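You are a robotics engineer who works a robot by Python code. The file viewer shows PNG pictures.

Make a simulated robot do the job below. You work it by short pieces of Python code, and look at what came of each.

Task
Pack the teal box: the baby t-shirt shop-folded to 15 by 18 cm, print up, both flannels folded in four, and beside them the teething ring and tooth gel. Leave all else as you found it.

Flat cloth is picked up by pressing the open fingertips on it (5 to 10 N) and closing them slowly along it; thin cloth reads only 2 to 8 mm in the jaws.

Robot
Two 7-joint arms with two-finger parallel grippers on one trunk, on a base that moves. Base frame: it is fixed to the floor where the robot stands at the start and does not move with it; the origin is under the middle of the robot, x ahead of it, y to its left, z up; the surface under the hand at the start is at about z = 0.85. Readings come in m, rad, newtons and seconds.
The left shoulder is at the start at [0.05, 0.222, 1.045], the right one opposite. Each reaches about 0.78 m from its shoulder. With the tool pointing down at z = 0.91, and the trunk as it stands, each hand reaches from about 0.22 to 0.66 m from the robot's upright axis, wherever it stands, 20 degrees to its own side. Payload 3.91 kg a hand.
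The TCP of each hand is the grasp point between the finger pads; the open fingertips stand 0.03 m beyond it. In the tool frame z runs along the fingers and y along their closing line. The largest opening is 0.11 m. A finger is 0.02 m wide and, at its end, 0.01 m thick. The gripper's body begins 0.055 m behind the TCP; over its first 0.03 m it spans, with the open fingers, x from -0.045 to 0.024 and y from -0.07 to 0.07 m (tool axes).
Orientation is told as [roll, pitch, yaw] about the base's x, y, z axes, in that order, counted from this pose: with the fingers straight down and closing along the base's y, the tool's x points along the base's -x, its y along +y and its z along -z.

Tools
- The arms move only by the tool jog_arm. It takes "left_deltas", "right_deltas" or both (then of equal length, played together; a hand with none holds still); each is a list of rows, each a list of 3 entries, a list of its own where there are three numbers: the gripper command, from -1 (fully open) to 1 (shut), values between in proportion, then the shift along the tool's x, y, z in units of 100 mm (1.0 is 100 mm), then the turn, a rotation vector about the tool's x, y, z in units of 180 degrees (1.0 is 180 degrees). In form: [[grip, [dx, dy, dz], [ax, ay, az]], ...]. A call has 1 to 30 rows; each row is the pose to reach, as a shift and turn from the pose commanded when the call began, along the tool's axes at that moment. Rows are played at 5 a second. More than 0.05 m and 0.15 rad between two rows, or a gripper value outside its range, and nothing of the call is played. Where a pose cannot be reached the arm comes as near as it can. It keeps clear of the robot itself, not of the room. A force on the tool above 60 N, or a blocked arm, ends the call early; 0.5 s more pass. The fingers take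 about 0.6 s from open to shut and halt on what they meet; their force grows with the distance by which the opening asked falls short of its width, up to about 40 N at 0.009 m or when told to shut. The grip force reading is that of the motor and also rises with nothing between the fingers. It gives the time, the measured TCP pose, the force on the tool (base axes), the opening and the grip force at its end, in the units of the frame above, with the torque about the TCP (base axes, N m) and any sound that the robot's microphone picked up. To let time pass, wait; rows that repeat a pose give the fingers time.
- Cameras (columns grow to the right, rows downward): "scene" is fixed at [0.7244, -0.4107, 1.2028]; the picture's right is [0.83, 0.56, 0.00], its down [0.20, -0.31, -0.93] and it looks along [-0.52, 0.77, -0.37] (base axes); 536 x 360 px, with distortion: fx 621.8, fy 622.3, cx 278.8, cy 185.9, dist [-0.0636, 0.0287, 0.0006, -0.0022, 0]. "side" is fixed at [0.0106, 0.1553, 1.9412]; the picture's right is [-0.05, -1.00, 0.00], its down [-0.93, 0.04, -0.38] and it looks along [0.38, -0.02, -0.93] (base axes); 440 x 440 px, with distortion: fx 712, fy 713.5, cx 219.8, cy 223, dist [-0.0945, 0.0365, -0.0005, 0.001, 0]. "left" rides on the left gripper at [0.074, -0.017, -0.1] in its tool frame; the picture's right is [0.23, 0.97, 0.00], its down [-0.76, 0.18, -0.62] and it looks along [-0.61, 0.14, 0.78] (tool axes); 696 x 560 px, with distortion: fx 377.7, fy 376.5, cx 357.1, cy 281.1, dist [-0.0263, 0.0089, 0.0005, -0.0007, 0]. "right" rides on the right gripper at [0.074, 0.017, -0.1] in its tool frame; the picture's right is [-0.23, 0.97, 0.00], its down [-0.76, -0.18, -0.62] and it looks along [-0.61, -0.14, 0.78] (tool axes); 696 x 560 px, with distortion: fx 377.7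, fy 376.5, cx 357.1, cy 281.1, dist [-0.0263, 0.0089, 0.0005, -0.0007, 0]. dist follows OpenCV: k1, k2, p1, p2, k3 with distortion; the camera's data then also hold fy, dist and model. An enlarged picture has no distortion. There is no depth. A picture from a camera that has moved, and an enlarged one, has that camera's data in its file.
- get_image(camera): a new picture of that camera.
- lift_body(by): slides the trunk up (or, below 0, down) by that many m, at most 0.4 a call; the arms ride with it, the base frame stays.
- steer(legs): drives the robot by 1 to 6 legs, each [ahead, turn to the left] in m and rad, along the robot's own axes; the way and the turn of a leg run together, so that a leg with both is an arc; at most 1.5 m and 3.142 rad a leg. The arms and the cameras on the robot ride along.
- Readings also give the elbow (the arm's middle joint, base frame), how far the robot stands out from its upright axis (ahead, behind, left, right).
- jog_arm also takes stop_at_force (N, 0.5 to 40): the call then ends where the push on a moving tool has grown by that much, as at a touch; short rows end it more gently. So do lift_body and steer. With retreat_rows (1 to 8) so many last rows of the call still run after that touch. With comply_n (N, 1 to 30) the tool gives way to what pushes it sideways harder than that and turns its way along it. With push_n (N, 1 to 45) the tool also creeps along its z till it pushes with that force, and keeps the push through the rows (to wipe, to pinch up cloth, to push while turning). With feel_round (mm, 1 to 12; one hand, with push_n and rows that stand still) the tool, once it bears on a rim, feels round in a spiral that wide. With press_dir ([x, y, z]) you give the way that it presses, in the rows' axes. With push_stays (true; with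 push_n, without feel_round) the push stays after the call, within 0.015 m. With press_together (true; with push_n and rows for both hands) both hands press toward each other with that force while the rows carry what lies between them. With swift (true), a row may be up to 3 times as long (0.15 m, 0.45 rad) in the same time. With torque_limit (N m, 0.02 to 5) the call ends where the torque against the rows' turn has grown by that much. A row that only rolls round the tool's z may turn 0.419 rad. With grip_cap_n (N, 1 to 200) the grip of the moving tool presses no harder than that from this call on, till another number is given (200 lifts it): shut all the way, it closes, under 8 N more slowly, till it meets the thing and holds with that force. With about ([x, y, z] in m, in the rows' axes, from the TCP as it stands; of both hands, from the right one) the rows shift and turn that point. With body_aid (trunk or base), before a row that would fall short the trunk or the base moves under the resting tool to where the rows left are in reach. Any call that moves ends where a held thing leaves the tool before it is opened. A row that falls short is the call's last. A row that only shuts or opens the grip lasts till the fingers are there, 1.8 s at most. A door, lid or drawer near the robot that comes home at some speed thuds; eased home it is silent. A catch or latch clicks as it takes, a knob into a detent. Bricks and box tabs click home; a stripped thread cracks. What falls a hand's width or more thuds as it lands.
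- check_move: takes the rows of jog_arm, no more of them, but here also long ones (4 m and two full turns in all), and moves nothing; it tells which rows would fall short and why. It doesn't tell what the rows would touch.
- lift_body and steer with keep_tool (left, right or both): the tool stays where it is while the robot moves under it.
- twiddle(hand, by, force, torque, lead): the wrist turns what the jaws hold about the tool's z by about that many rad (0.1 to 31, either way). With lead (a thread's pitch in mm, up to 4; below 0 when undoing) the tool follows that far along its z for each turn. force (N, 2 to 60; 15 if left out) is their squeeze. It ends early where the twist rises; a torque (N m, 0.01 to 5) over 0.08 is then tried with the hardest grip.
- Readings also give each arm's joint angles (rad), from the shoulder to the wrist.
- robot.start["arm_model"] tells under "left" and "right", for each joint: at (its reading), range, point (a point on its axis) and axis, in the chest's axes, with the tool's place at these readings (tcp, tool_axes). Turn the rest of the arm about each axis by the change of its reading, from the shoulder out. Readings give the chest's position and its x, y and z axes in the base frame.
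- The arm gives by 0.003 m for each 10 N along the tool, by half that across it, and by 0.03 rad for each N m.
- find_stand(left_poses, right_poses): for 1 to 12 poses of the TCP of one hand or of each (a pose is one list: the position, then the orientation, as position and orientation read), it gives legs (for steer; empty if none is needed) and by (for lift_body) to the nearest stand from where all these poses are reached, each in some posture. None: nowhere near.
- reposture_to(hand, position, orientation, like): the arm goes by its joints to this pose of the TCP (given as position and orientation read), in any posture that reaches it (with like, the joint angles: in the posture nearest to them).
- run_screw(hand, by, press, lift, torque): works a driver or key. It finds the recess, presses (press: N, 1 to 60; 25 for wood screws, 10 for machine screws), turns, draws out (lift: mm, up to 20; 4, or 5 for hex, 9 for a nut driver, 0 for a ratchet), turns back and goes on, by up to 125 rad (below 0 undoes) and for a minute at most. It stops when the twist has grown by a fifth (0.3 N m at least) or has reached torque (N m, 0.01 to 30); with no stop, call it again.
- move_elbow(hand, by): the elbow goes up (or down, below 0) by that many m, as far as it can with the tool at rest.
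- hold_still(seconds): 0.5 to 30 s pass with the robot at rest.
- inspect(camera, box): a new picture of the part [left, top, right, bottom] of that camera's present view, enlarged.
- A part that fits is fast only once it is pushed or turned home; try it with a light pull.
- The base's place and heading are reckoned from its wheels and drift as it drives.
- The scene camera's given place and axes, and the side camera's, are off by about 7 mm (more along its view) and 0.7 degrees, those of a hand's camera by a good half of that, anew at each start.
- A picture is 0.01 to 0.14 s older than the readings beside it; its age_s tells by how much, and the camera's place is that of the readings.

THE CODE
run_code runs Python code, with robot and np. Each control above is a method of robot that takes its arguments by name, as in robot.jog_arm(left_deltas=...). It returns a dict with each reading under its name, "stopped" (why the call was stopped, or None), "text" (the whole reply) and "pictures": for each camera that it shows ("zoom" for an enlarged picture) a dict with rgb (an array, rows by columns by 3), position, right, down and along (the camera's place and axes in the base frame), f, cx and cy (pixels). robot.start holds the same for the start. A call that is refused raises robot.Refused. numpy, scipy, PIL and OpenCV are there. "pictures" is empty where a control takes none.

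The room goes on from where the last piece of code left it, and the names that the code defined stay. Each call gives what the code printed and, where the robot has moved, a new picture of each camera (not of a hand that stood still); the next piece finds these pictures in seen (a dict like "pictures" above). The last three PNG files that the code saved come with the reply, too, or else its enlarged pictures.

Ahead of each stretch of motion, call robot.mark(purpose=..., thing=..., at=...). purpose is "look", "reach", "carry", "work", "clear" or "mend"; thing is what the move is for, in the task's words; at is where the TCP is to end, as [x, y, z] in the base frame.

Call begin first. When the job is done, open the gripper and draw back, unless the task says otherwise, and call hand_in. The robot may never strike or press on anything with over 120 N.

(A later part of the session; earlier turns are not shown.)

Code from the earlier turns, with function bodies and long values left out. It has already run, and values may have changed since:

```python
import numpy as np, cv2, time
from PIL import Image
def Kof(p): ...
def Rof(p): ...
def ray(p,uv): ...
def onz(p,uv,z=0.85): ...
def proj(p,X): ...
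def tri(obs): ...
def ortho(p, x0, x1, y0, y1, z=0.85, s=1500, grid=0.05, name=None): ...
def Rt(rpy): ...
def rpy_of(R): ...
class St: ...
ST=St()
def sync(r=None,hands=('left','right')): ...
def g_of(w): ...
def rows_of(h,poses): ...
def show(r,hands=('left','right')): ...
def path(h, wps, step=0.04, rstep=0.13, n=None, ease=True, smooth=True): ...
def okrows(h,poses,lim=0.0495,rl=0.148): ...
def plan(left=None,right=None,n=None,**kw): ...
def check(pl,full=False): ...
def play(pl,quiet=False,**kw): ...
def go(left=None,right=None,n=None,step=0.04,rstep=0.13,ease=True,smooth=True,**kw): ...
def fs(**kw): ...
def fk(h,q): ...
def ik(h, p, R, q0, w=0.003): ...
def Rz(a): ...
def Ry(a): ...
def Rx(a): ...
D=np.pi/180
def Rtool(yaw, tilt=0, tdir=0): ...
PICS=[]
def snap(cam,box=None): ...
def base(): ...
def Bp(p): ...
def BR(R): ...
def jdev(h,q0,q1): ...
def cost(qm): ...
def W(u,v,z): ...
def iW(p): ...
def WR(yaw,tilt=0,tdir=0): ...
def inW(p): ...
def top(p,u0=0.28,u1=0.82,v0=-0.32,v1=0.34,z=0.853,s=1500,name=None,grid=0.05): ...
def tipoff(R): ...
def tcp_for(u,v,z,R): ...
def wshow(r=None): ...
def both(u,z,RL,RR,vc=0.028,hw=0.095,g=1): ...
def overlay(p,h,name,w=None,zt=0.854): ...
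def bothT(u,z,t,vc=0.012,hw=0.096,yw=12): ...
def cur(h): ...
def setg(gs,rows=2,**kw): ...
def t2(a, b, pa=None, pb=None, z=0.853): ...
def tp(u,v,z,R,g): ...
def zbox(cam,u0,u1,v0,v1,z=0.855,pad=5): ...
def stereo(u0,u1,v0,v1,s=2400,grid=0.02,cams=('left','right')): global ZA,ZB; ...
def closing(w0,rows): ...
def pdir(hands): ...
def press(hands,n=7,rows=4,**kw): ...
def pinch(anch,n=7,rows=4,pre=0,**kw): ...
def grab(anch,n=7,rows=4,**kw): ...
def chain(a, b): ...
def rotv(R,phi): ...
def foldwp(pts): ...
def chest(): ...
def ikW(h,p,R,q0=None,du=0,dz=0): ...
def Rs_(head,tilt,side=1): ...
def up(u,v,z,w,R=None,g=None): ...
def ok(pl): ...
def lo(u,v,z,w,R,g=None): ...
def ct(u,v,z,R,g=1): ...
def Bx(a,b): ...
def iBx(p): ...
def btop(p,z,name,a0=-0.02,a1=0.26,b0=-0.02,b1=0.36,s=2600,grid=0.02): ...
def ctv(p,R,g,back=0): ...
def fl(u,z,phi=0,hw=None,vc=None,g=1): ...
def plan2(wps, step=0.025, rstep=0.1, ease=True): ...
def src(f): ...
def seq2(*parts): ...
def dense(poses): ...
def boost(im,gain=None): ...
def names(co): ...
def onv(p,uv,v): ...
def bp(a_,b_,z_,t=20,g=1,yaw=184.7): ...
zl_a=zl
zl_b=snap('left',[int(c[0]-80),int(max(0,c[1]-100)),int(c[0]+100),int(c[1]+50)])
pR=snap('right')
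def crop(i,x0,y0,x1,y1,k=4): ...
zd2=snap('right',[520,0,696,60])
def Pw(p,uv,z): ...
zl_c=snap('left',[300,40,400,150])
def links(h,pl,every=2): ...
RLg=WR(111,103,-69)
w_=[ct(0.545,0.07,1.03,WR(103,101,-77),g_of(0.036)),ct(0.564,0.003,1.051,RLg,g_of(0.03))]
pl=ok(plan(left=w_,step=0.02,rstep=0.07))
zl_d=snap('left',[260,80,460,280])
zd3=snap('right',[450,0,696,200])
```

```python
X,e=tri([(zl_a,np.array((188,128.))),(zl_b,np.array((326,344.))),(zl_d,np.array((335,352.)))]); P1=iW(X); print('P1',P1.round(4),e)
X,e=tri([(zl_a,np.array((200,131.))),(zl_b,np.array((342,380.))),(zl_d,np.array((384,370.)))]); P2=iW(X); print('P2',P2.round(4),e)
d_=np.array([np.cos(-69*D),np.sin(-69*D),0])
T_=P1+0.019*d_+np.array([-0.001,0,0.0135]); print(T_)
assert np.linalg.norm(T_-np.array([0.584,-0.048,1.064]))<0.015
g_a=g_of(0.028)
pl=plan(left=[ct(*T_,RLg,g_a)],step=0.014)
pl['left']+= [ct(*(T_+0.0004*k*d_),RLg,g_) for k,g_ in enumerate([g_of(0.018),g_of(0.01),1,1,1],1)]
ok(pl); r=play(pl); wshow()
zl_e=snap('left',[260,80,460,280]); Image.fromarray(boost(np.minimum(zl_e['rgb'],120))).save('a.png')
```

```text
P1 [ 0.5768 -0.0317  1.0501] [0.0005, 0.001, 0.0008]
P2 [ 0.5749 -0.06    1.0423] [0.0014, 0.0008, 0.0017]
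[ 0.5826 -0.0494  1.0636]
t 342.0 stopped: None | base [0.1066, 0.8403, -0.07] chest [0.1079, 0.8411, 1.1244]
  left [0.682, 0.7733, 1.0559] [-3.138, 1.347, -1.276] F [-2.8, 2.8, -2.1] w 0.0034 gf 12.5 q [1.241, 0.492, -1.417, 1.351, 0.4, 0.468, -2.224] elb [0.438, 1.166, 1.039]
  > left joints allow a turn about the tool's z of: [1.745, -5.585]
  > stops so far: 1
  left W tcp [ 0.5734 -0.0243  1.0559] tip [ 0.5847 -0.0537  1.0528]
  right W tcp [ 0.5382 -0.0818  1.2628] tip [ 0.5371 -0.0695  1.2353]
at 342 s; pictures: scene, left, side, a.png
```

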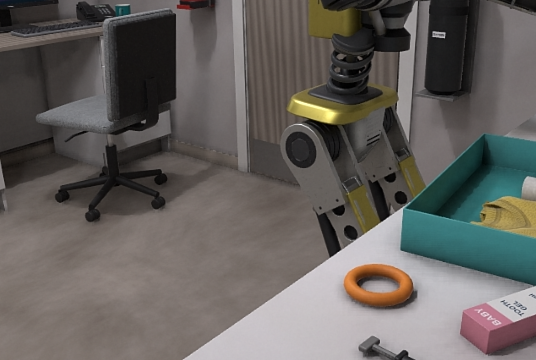

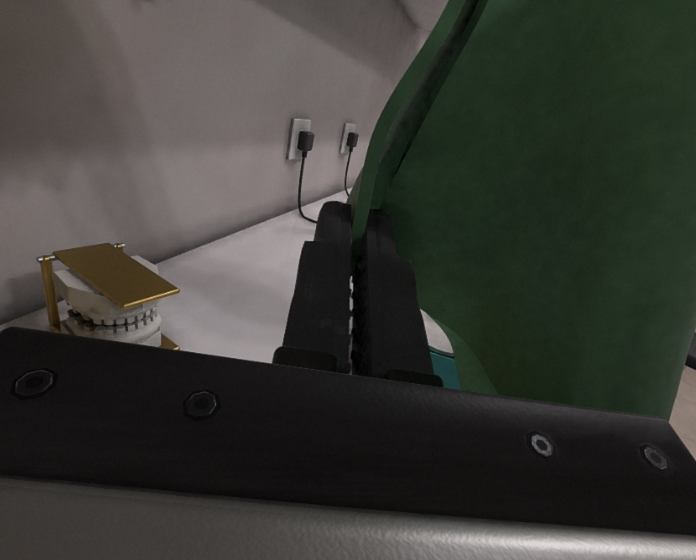

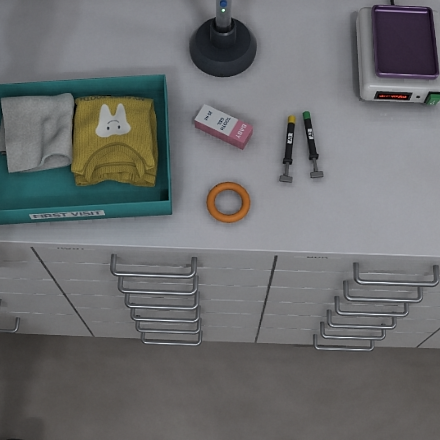

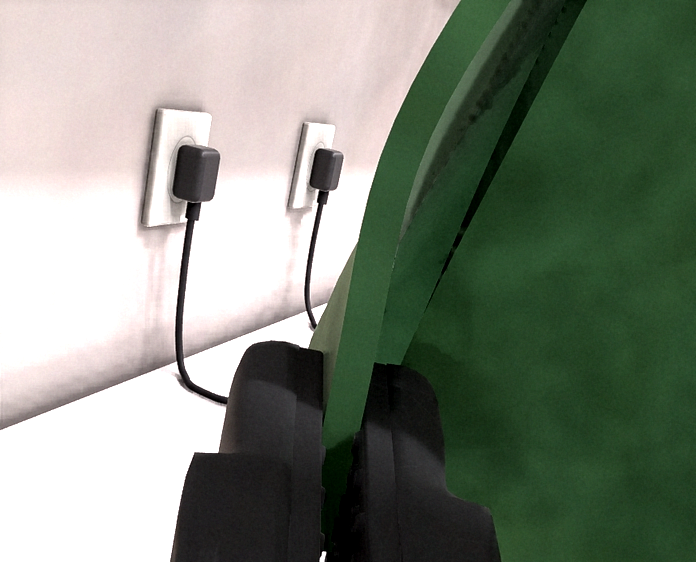

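```python
RLh=WR(92,25,-88)
A1=(ct(0.575,0.025,1.105,WR(104,85,-76)),ct(0.535,-0.08,1.215,WR(350,26,80)))
A2=(ct(0.545,0.06,1.19,WR(97,55,-83)),ct(0.53,-0.075,1.16,WR(340,32,80)))
go3=g_of(0.035)
A3=(ct(0.53,0.07,1.215,WR(95,45,-85)),ct(0.525,-0.085,1.15,WR(332,38,80),go3))
A4=(ct(0.50,0.085,1.25,RLh),ct(0.46,-0.15,1.06,WR(262,92,82),go3))
pl1=ok(plan2([A1,A2],step=0.025,rstep=0.12))
pl2=seq2(lambda:pl1,lambda:plan2([A3,A4],step=0.03,rstep=0.13))
ok(pl2); links('left',pl2,4); links('right',pl2,4)
n1=len(pl1['left'])
robot.mark(purpose='work',thing='green flannel',at=A4[0][0].tolist())
r=play(pl2); wshow()
```

```text
0 elbow [0.299 0.364 1.06 ] wrist [0.509 0.168 1.03 ] 0.0
4 elbow [0.278 0.394 1.198] wrist [0.525 0.248 1.17 ] 0.0
8 elbow [0.259 0.351 1.288] wrist [0.523 0.239 1.316] 0.0
12 elbow [0.249 0.322 1.317] wrist [0.512 0.223 1.382] 0.0
16 elbow [0.242 0.306 1.332] wrist [0.501 0.21  1.417] 0.0
20 elbow [0.242 0.283 1.34 ] wrist [0.496 0.191 1.441] 0.0
24 elbow [0.245 0.268 1.341] wrist [0.497 0.178 1.449] 0.0
0 elbow [ 0.311 -0.251  1.26 ] wrist [ 0.523 -0.162  1.434] 0.0
4 elbow [ 0.317 -0.296  1.226] wrist [ 0.516 -0.18   1.4  ] 0.0
8 elbow [ 0.318 -0.331  1.184] wrist [ 0.51  -0.19   1.347] 0.0
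12 elbow [ 0.304 -0.371  1.146] wrist [ 0.506 -0.239  1.305] 0.0
16 elbow [ 0.269 -0.417  1.085] wrist [ 0.504 -0.311  1.215] 0.0
20 elbow [ 0.208 -0.456  1.034] wrist [ 0.467 -0.357  1.112] 0.0
24 elbow [ 0.163 -0.474  1.016] wrist [ 0.429 -0.368  1.052] 0.0
t 347.5 stopped: None | base [0.1066, 0.8404, -0.07] chest [0.1078, 0.8412, 1.1249]
  left [0.6177, 0.8997, 1.2769] [0.0, 0.429, 1.532] F [-0.2, -0.2, -1.0] w 0.0034 gf 12.1 q [2.396, 0.218, -2.159, 0.752, -0.389, 1.721, -1.005] elb [0.383, 1.094, 1.333]
  right [0.5536, 0.6278, 1.0589] [-3.122, 1.532, 1.372] F [3.1, -0.7, 1.0] w 0.035 gf 0.1 q [0.709, 1.063, -0.674, 1.71, -0.417, 0.979, -1.421] elb [0.239, 0.355, 1.017]
  > left joints allow a turn about the tool's z of: [2.094, -4.014]
  > right joints allow a turn about the tool's z of: [4.887, -2.094]
  > stops so far: 1
  left W tcp [0.4998 0.0969 1.2769] tip [0.5    0.0935 1.2455]
  right W tcp [ 0.4563 -0.179   1.0589] tip [ 0.4606 -0.149   1.0501]
at 348 s; pictures: scene, right, left, side
```

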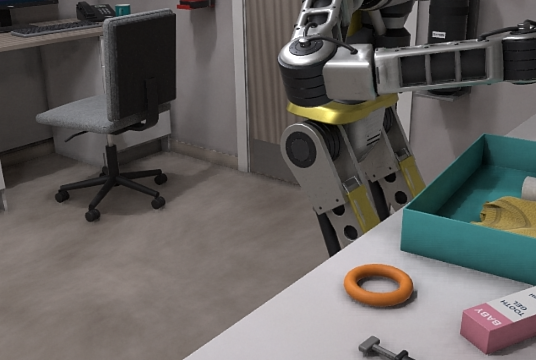

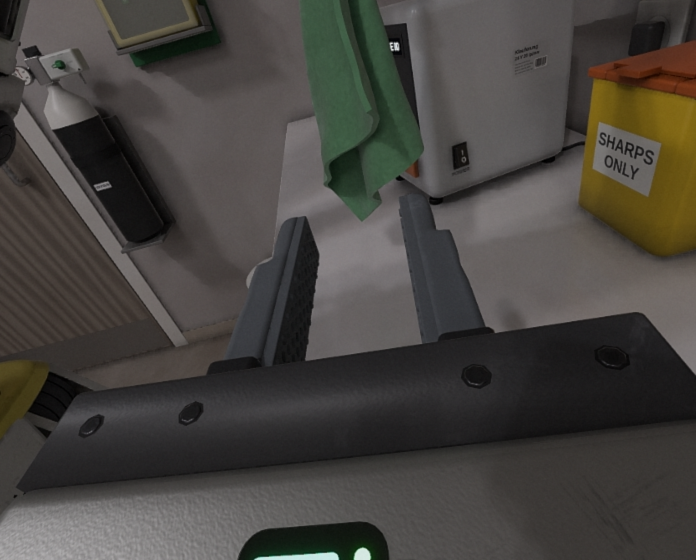

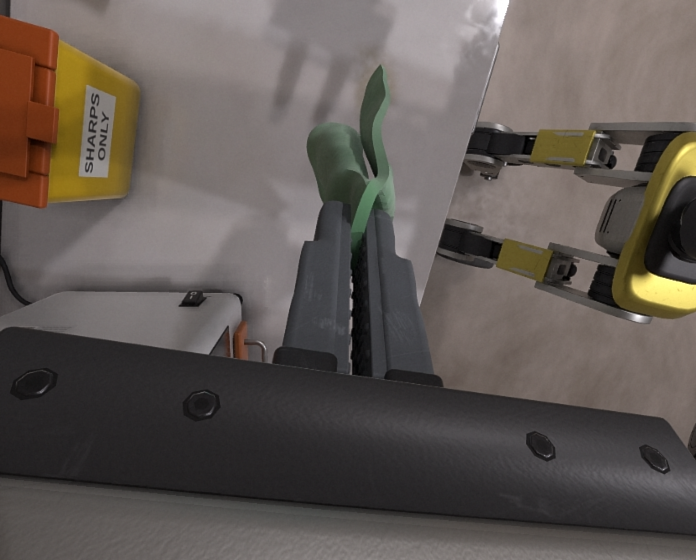

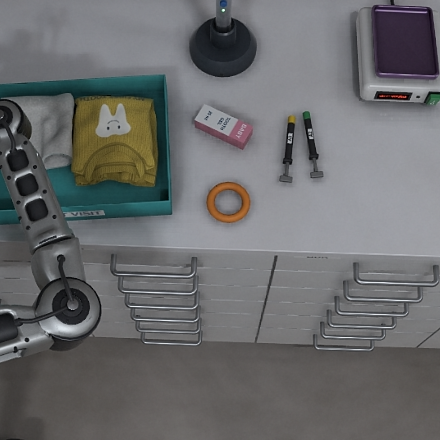

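```python
zr=snap('right',[300,20,460,230]); Image.fromarray(boost(zr['rgb'])).save('a.png')
zl=snap('left',[290,50,450,220]); Image.fromarray(boost(zl['rgb'])).save('b.png')
zd=snap('right',[370,10,490,200]); Image.fromarray(boost(zd['rgb'])).save('c.png')
pL=snap('left'); pR=snap('right')
X,e=tri([(pL,np.array((381,66.))),(pR,np.array((376,122.)))]); print(iW(X).round(4),e)
```

```text
[ 0.4917 -0.0288  1.0678] [0.0001, 0.0001]
at 353 s; pictures: a.png, b.png, c.png
```

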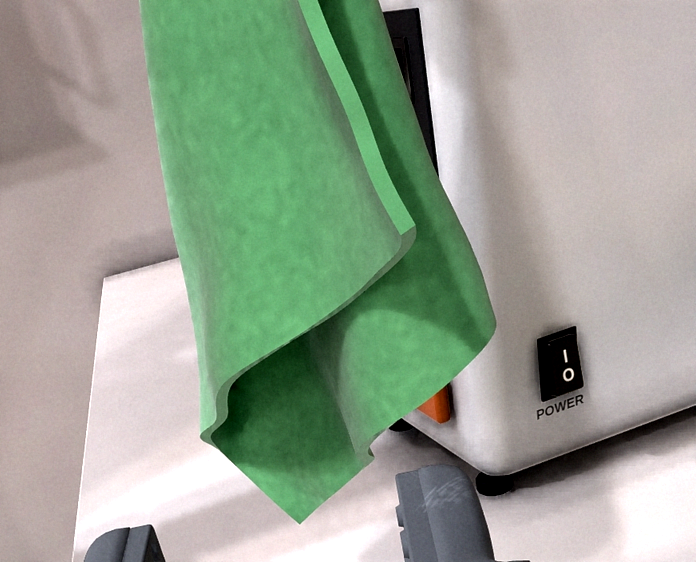

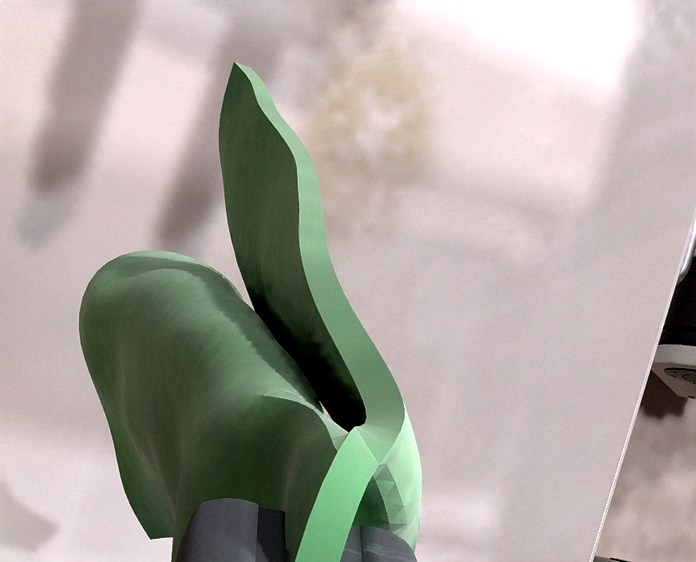

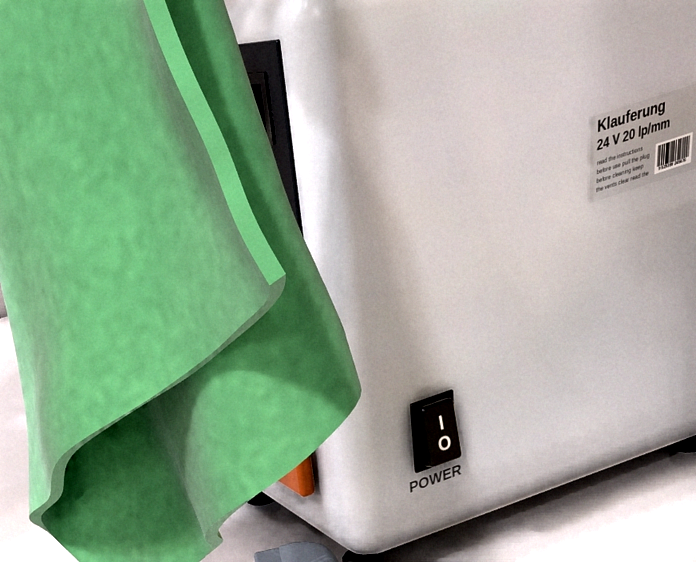

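```python
X,e=tri([(zl,np.array((236,64.))),(zr,np.array((410,232.)))]); print(iW(X).round(4),e)
zr2=snap('right',[300,20,460,230]); zl2=snap('left',[290,50,450,220])
Image.fromarray(np.hstack([boost(zr2['rgb']),boost(zl2['rgb'])])).save('a.png')
for uv in ((222,130),(240,270),(298,170),(305,270)):
    print(uv,[iW(onz(zl,np.array(uv,float),z_)).round(3) for z_ in (1.03,1.06,1.1,1.15)])
```

```text
[ 0.52   -0.0153  1.07  ] [0.006, 0.006]
(222, 130) [array([ 0.527, -0.011,  1.03 ]), array([ 0.526, -0.004,  1.06 ]), array([0.525, 0.005, 1.1  ]), array([0.524, 0.017, 1.15 ])]
(240, 270) [array([0.514, 0.023, 1.03 ]), array([0.514, 0.027, 1.06 ]), array([0.515, 0.033, 1.1  ]), array([0.515, 0.039, 1.15 ])]
(298, 170) [array([ 0.504, -0.006,  1.03 ]), array([0.505, 0.   , 1.06 ]), array([0.507, 0.009, 1.1  ]), array([0.509, 0.02 , 1.15 ])]
(305, 270) [array([0.496, 0.018, 1.03 ]), array([0.498, 0.023, 1.06 ]), array([0.5  , 0.029, 1.1  ]), array([0.503, 0.036, 1.15 ])]
at 354 s; pictures: a.png
```

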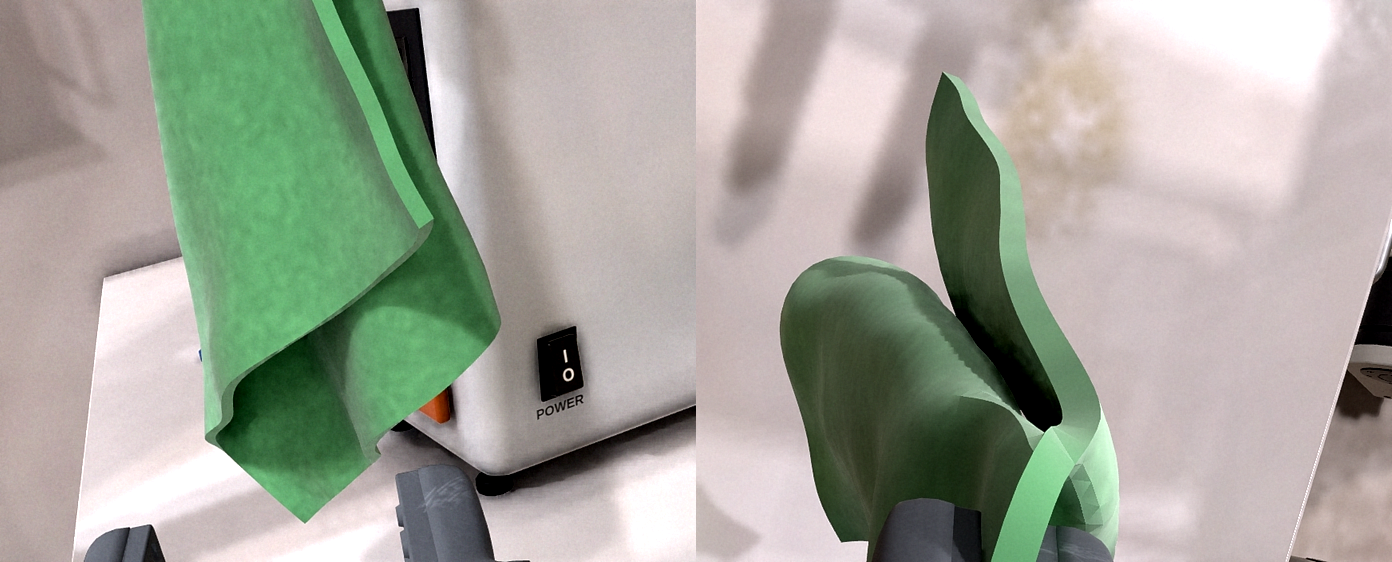

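```python
X,e=tri([(zl2,np.array((248,73.))),(zr2,np.array((428,223.)))]); PA=iW(X); print(PA.round(4),e)
RRg=WR(272,96,92); g4=g_of(0.044)
T_=PA+np.array([-0.002,0.02,0.007]); print(T_)
w_=[ct(T_[0]-0.012,T_[1]-0.09,T_[2]-0.008,WR(269,95,89),g4),ct(T_[0]+0.001,T_[1]-0.04,T_[2]-0.004,RRg,g4),ct(*T_,RRg,g4)]
pl=ok(plan(right=w_,step=0.022)); links('right',pl,3)
robot.mark(purpose='reach',thing='green flannel',at=w_[-1][0].tolist())
r=play(pl); wshow()
zl3=snap('left',[290,30,450,200]); zr3=snap('right',[270,100,450,300])
Image.fromarray(np.hstack([boost(zr3['rgb']),boost(zl3['rgb'])])).save('a.png')
```

```text
[ 0.5208 -0.0148  1.0707] [0.0018, 0.0018]
[0.5188 0.0052 1.0777]
0 elbow [ 0.181 -0.462  1.011] wrist [ 0.446 -0.357  1.052] 0.0
3 elbow [ 0.235 -0.417  1.001] wrist [ 0.498 -0.31   1.051] 0.0
6 elbow [ 0.272 -0.371  0.999] wrist [ 0.527 -0.247  1.051] 0.0
8 elbow [ 0.282 -0.356  0.999] wrist [ 0.526 -0.213  1.055] 0.0
t 356.7 stopped: None | base [0.1066, 0.8403, -0.07] chest [0.1079, 0.8411, 1.1251]
  right [0.6294, 0.7771, 1.0755] [3.135, 1.464, 1.52] F [2.4, -0.1, 1.0] w 0.0436 gf 0.0 q [1.026, 0.529, -0.88, 1.34, -0.579, 1.005, -1.361] elb [0.367, 0.464, 0.999]
  > right joints allow a turn about the tool's z of: [5.236, -1.92]
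  > stops so far: 1
  left W tcp [0.4999 0.0968 1.2768] tip [0.5    0.0934 1.2454]
  right W tcp [ 0.5207 -0.0245  1.0755] tip [0.5198 0.0064 1.0688]
at 357 s; pictures: scene, right, side, a.png
```

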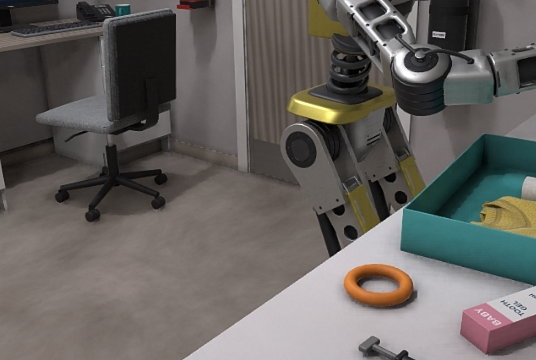

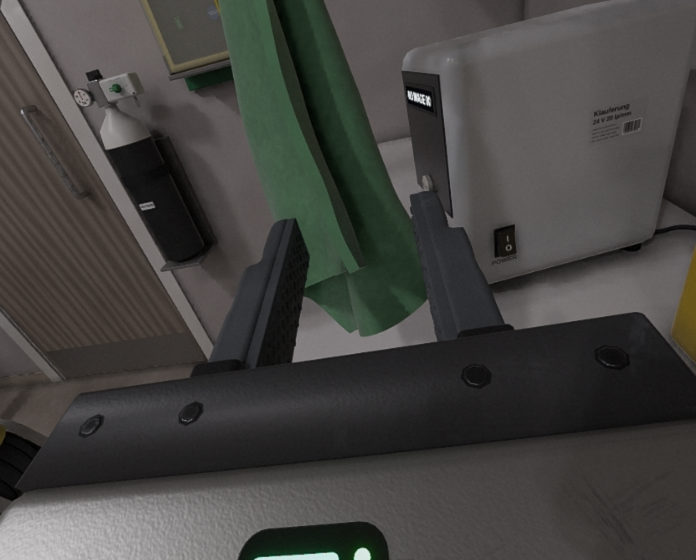

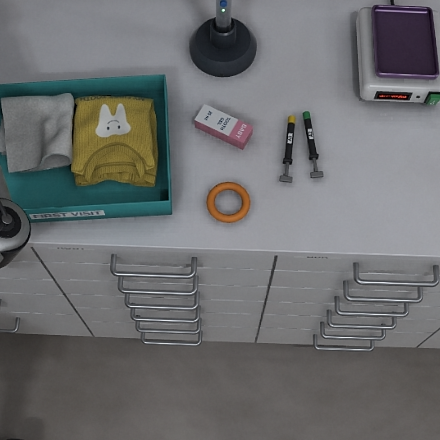

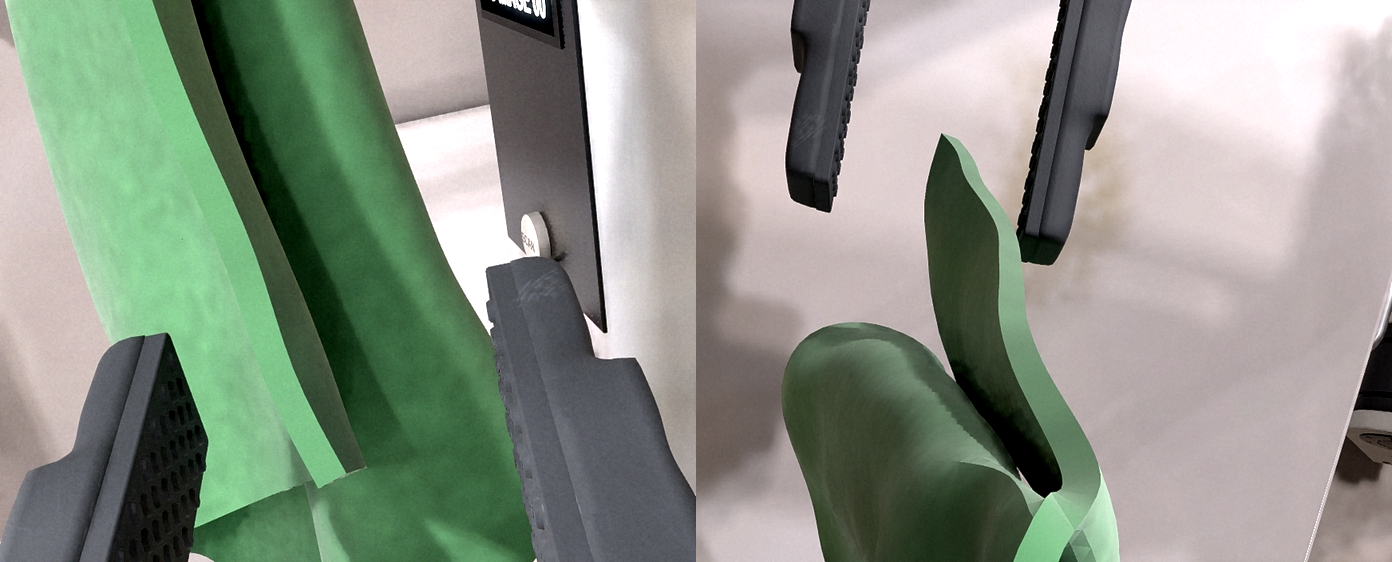

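```python
zd=snap('right',[395,70,455,125]); Image.fromarray(zd['rgb']).save('c.png')
RLf=WR(90,27,-90); RRf=WR(270,27,90); vcf=-0.02; hwf=0.107
Lc=cur('left')
cl=[(Lc,ct(T_[0]-0.001*k,T_[1]+0.0005*k,T_[2],RRg,g_)) for k,g_ in enumerate([g_of(0.03),g_of(0.018),g_of(0.01),1,1,1],1)]
robot.mark(purpose='reach',thing='green flannel',at=cl[-1][1][0].tolist())
r=play({'right':[c_[1] for c_ in cl]},quiet=True); print(r['right_grip_width'],r['right_gripper_force'])
assert 0.002<r['right_grip_width']<0.0055
S1=(ct(0.47,0.088,1.215,WR(91,26,-89)),ct(0.48,-0.06,1.085,WR(271,72,91)))
S2=(ct(0.43,0.088,1.165,RLf),ct(0.435,-0.105,1.105,WR(270,45,90)))
S3=fl(0.385,1.125,hw=0.105)
pl=ok(plan2([S1,S2,S3],step=0.022,rstep=0.1))
print('spacing',[round(float(np.linalg.norm(a_[0]+0.03*a_[1][:,2]-b_[0]-0.03*b_[1][:,2])),3) for a_,b_ in zip(pl['left'],pl['right'])])
robot.mark(purpose='work',thing='green flannel',at=S3[1][0].tolist())
r=play(pl); wshow()
```

```text
0.0031 17.8
spacing [0.19, 0.191, 0.192, 0.194, 0.196, 0.198, 0.199, 0.2, 0.201, 0.203, 0.204, 0.206, 0.208, 0.21]
t 361.8 stopped: None | base [0.1066, 0.8403, -0.07] chest [0.1079, 0.8412, 1.125]
  left [0.5032, 0.9092, 1.1512] [0.002, 0.463, 1.498] F [-0.2, -0.4, -0.2] w 0.0034 gf 12.0 q [2.534, 0.67, -2.154, 1.799, -0.548, 1.183, -0.754] elb [0.332, 1.221, 1.319]
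  right [0.4863, 0.6735, 1.1513] [-0.002, 0.473, -1.653] F [1.1, -1.7, -0.1] w 0.0031 gf 17.1 q [1.813, 0.876, -1.206, 1.824, -1.028, 1.63, -0.438] elb [0.325, 0.387, 1.181]
  > left joints allow a turn about the tool's z of: [2.618, -4.014]
  > right joints allow a turn about the tool's z of: [3.665, -2.618]
  > stops so far: 1
  left W tcp [0.385  0.0978 1.1512] tip [0.3849 0.0934 1.1199]
  right W tcp [ 0.3858 -0.1385  1.1513] tip [ 0.3857 -0.1337  1.12  ]
at 362 s; pictures: scene, right, left, side, c.png
```

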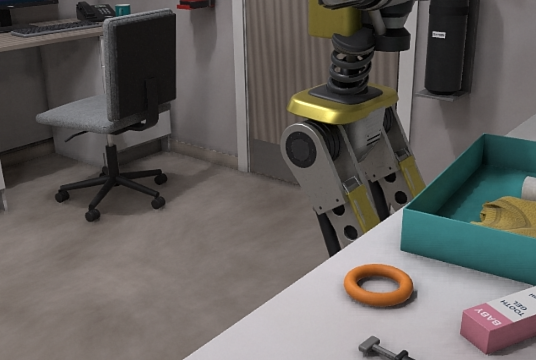

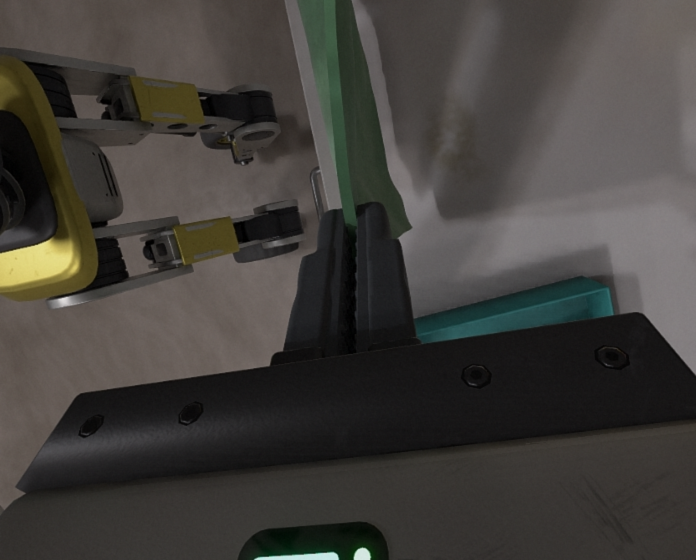

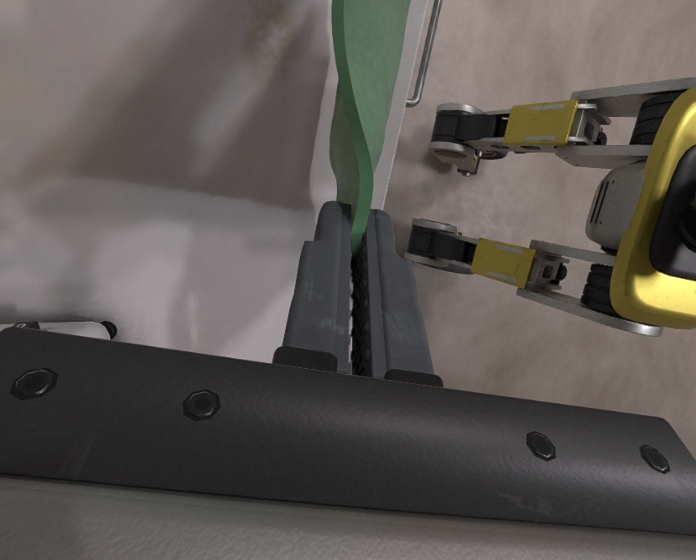

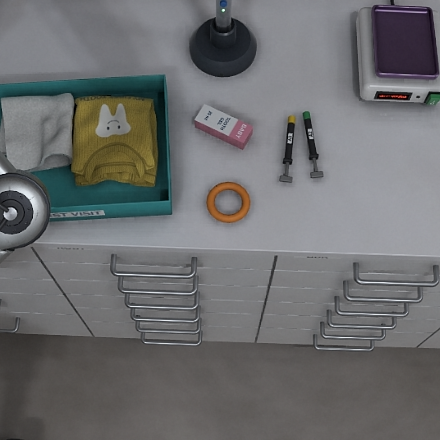

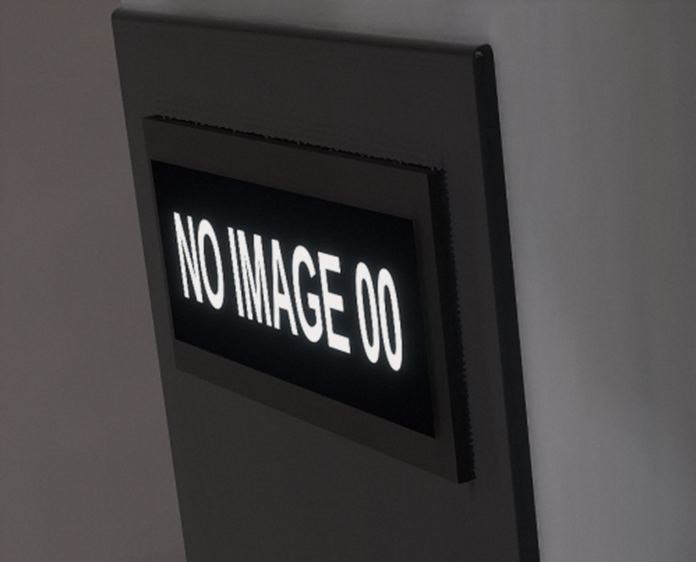

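```python
hwf=0.109
wps=[fl(0.318,1.108),fl(0.308,1.066),fl(0.365,1.045,-3),fl(0.45,1.0,-7),fl(0.52,0.945,-10),fl(0.555,0.91,-10)]
pl=ok(plan2(wps,step=0.022)); print(len(pl['left'])); links('left',pl,6); 
robot.mark(purpose='work',thing='green flannel',at=wps[-1][1][0].tolist())
r=play(pl); wshow()
pL=snap('left'); pR=snap('right')
top(pL,0.28,0.62,-0.2,0.2,s=2000,name='a.png',grid=0.02,z=0.855); top(pR,0.28,0.62,-0.2,0.2,s=2000,name='b.png',grid=0.02,z=0.855)
```

```text
21
0 elbow [0.181 0.405 1.318] wrist [0.369 0.186 1.32 ] 0.0
6 elbow [0.159 0.432 1.304] wrist [0.308 0.189 1.262] 0.0
12 elbow [0.263 0.374 1.261] wrist [0.475 0.189 1.194] 0.0
18 elbow [0.321 0.313 1.192] wrist [0.572 0.189 1.121] 0.0
20 elbow [0.33  0.296 1.172] wrist [0.589 0.189 1.103] 0.0
t 369.4 stopped: None | base [0.1066, 0.8404, -0.07] chest [0.1077, 0.8411, 1.1248]
  left [0.6776, 0.9014, 0.9359] [0.192, 0.461, 1.585] F [-1.6, 0.2, 0.6] w 0.0034 gf 12.0 q [1.738, 0.314, -2.08, 0.888, -0.635, 1.29, -1.19] elb [0.463, 1.116, 1.163]
  right [0.6592, 0.657, 0.9367] [-0.192, 0.47, -1.733] F [0.4, -1.3, 0.0] w 0.0031 gf 17.9 q [1.449, 0.475, -1.386, 0.932, -1.236, 1.541, -1.075] elb [0.407, 0.48, 1.095]
  > left joints allow a turn about the tool's z of: [1.92, -4.363]
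  > right joints allow a turn about the tool's z of: [4.189, -1.92]
  > stops so far: 1
  left W tcp [0.5594 0.1031 0.9359] tip [0.5541 0.0985 0.9051]
  right W tcp [ 0.5594 -0.142   0.9367] tip [ 0.5541 -0.1371  0.9059]
at 369 s; pictures: scene, right, left, side, a.png, b.png
```

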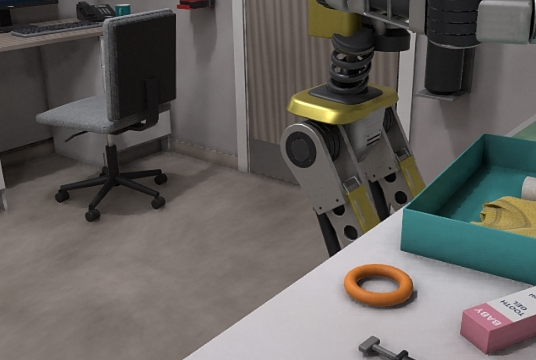

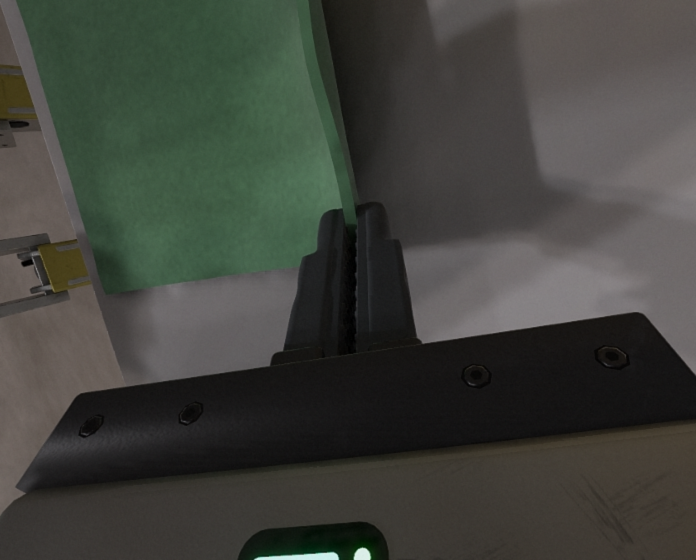

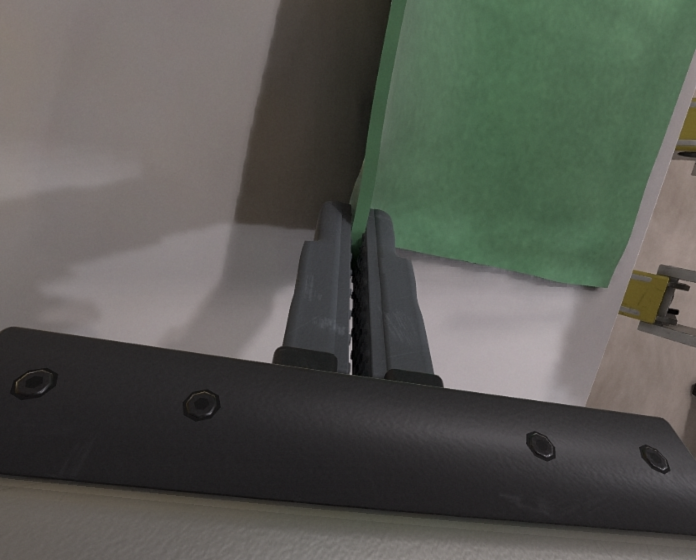

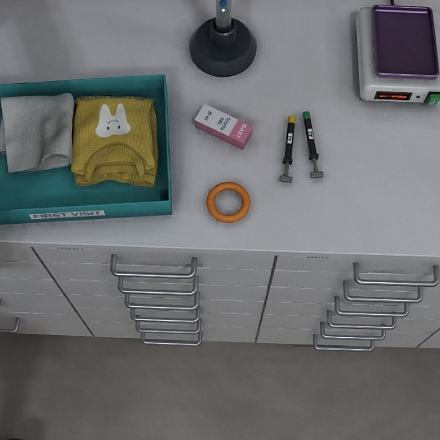

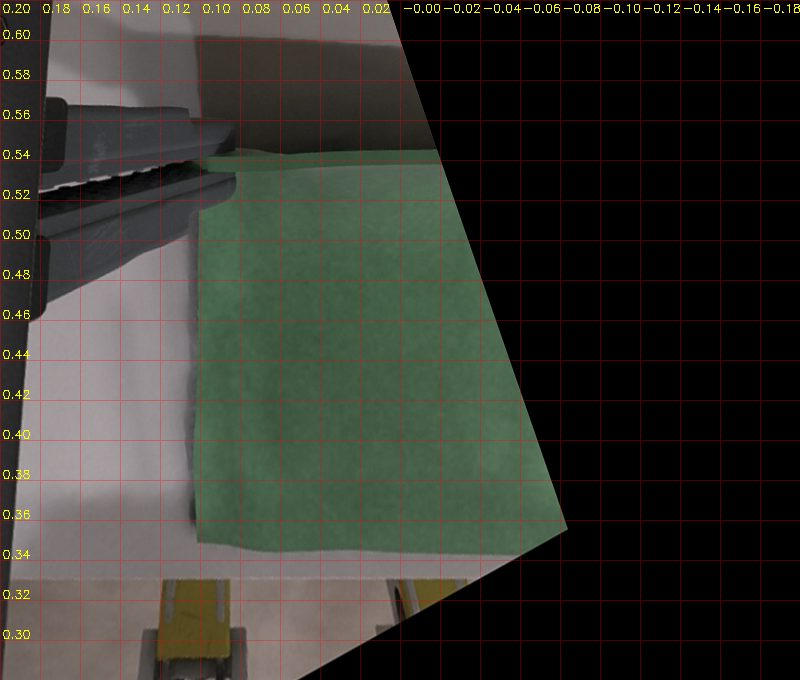

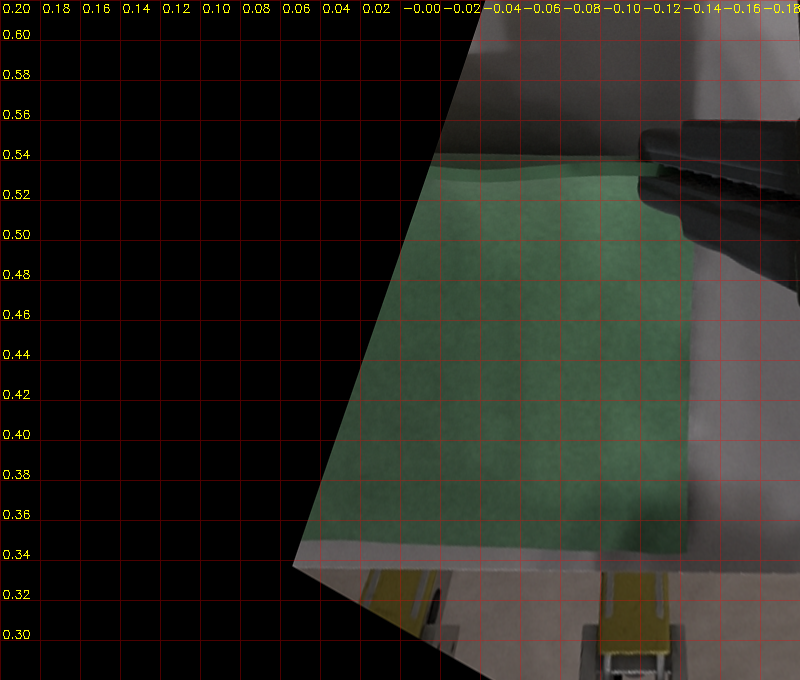

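```python
ph=20
wps=[fl(0.528,0.940,-5),fl(0.475,0.958,ph*0.3),fl(0.417,0.928,ph*0.7),fl(0.386,0.884,ph)]
pl=ok(plan2(wps,step=0.017))
robot.mark(purpose='work',thing='green flannel',at=wps[-1][1][0].tolist())
r=play(pl); wshow()
pL=snap('left'); pR=snap('right')
top(pL,0.28,0.52,-0.02,0.18,s=3000,name='a.png',grid=0.02,z=0.857); top(pR,0.28,0.52,-0.2,0.0,s=3000,name='b.png',grid=0.02,z=0.857)
```

```text
t 372.9 stopped: None | base [0.1066, 0.8403, -0.07] chest [0.1079, 0.841, 1.1258]
  left [0.4957, 0.9146, 0.9087] [-0.38, 0.436, 1.33] F [0.0, 0.3, 0.5] w 0.0034 gf 12.1 q [1.885, 0.874, -2.154, 2.269, -1.946, 0.668, -0.117] elb [0.383, 1.264, 1.178]
  right [0.4774, 0.6711, 0.9088] [0.389, 0.445, -1.477] F [0.8, -1.0, 1.4] w 0.0031 gf 17.6 q [1.318, 1.148, -1.524, 2.295, -1.894, 0.93, -0.447] elb [0.261, 0.344, 1.091]
  > left joints allow a turn about the tool's z of: [3.142, -3.316]
  > right joints allow a turn about the tool's z of: [3.491, -2.618]
  > stops so far: 1
  left W tcp [0.3771 0.1026 0.9087] tip [0.3876 0.0981 0.8792]
  right W tcp [ 0.3771 -0.1415  0.9088] tip [ 0.3878 -0.1368  0.8794]
at 373 s; pictures: scene, right, left, side, a.png, b.png
```

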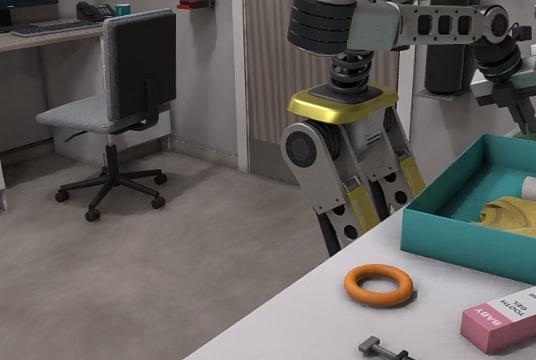

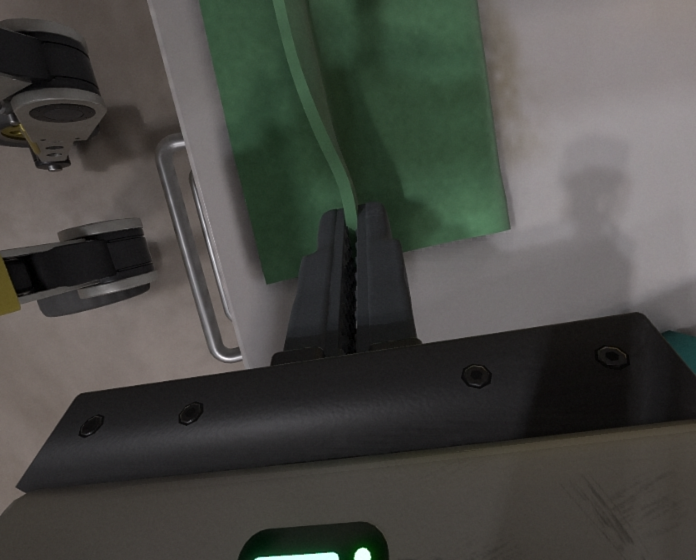

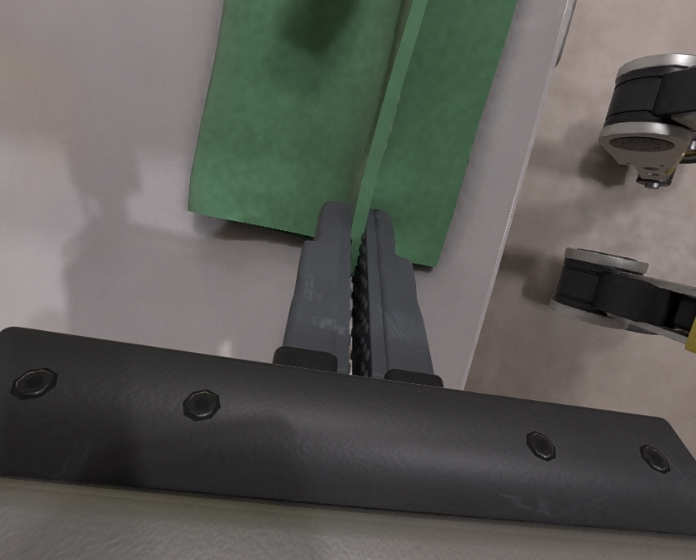

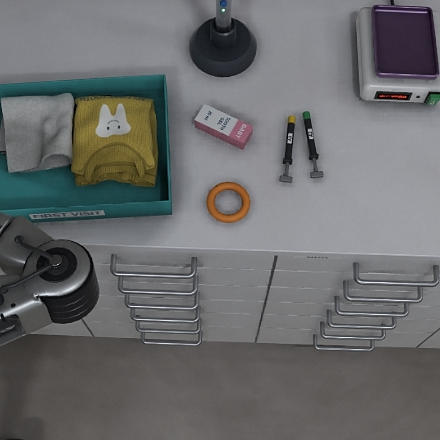

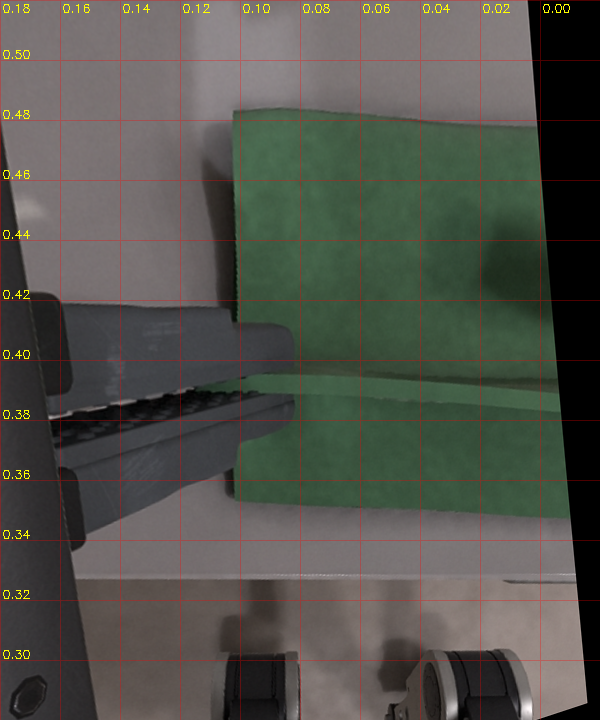

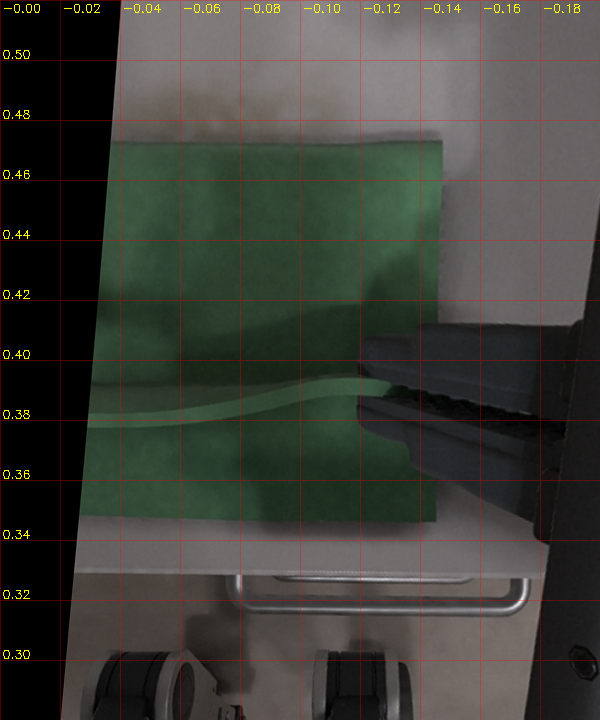

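```python
go_=g_of(0.02)
pl=seq2(lambda:plan2([fl(0.369,0.877,23)],step=0.007,ease=False),
        lambda:dense([fl(0.368,0.877,22,g=go_),fl(0.366,0.877,21,g=go_),fl(0.363,0.877,20,g=go_)]),
        lambda:plan2([fl(0.340,0.879,12,g=go_),fl(0.328,0.895,6,g=go_)],step=0.011,ease=False))
ok(pl)
robot.mark(purpose='work',thing='green flannel',at=pl['right'][-1][0].tolist())
r=play(pl,quiet=True)
Lw=ct(0.42,0.18,1.02,WR(90,60,-90),go_); Rw=ct(0.40,-0.02,0.985,WR(180,16),g_of(0.055))
pl=ok(plan2([fl(0.34,0.94,0,g=go_),(Lw,Rw)],step=0.035,rstep=0.14)); print(len(pl['left']))
robot.mark(purpose='reach',thing='green flannel',at=Rw[0].tolist())
r=play(pl); wshow()
pL=snap('left'); pR=snap('right')
top(pL,0.30,0.52,-0.2,0.16,s=2600,name='a.png',grid=0.02,z=0.858); top(pR,0.30,0.52,-0.2,0.16,s=2600,name='b.png',grid=0.02,z=0.859)
```

```text
17
t 379.6 stopped: None | base [0.1066, 0.8403, -0.07] chest [0.1078, 0.841, 1.1256]
  left [0.546, 1.0149, 1.0347] [-0.002, 1.045, 1.494] F [-1.3, -0.9, -0.3] w 0.0204 gf 0.1 q [1.724, 1.223, -1.745, 1.759, -0.529, 1.103, -1.326] elb [0.309, 1.324, 1.14]
  right [0.5016, 0.7914, 1.0139] [0.0, 0.281, 3.065] F [0.3, -1.0, 0.2] w 0.0541 gf 0.1 q [1.737, 0.368, -1.499, 1.95, -1.658, 1.642, 1.587] elb [0.417, 0.509, 1.174]
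  > left joints allow a turn about the tool's z of: [1.745, -4.538]
  > right joints allow a turn about the tool's z of: [1.396, -4.538]
  > stops so far: 1
  left W tcp [0.4197 0.2064 1.0347] tip [0.4197 0.1855 1.011 ]
  right W tcp [ 0.3922 -0.0198  1.0139] tip [ 0.3909 -0.0198  0.9823]
at 380 s; pictures: scene, right, left, side, a.png, b.png
```

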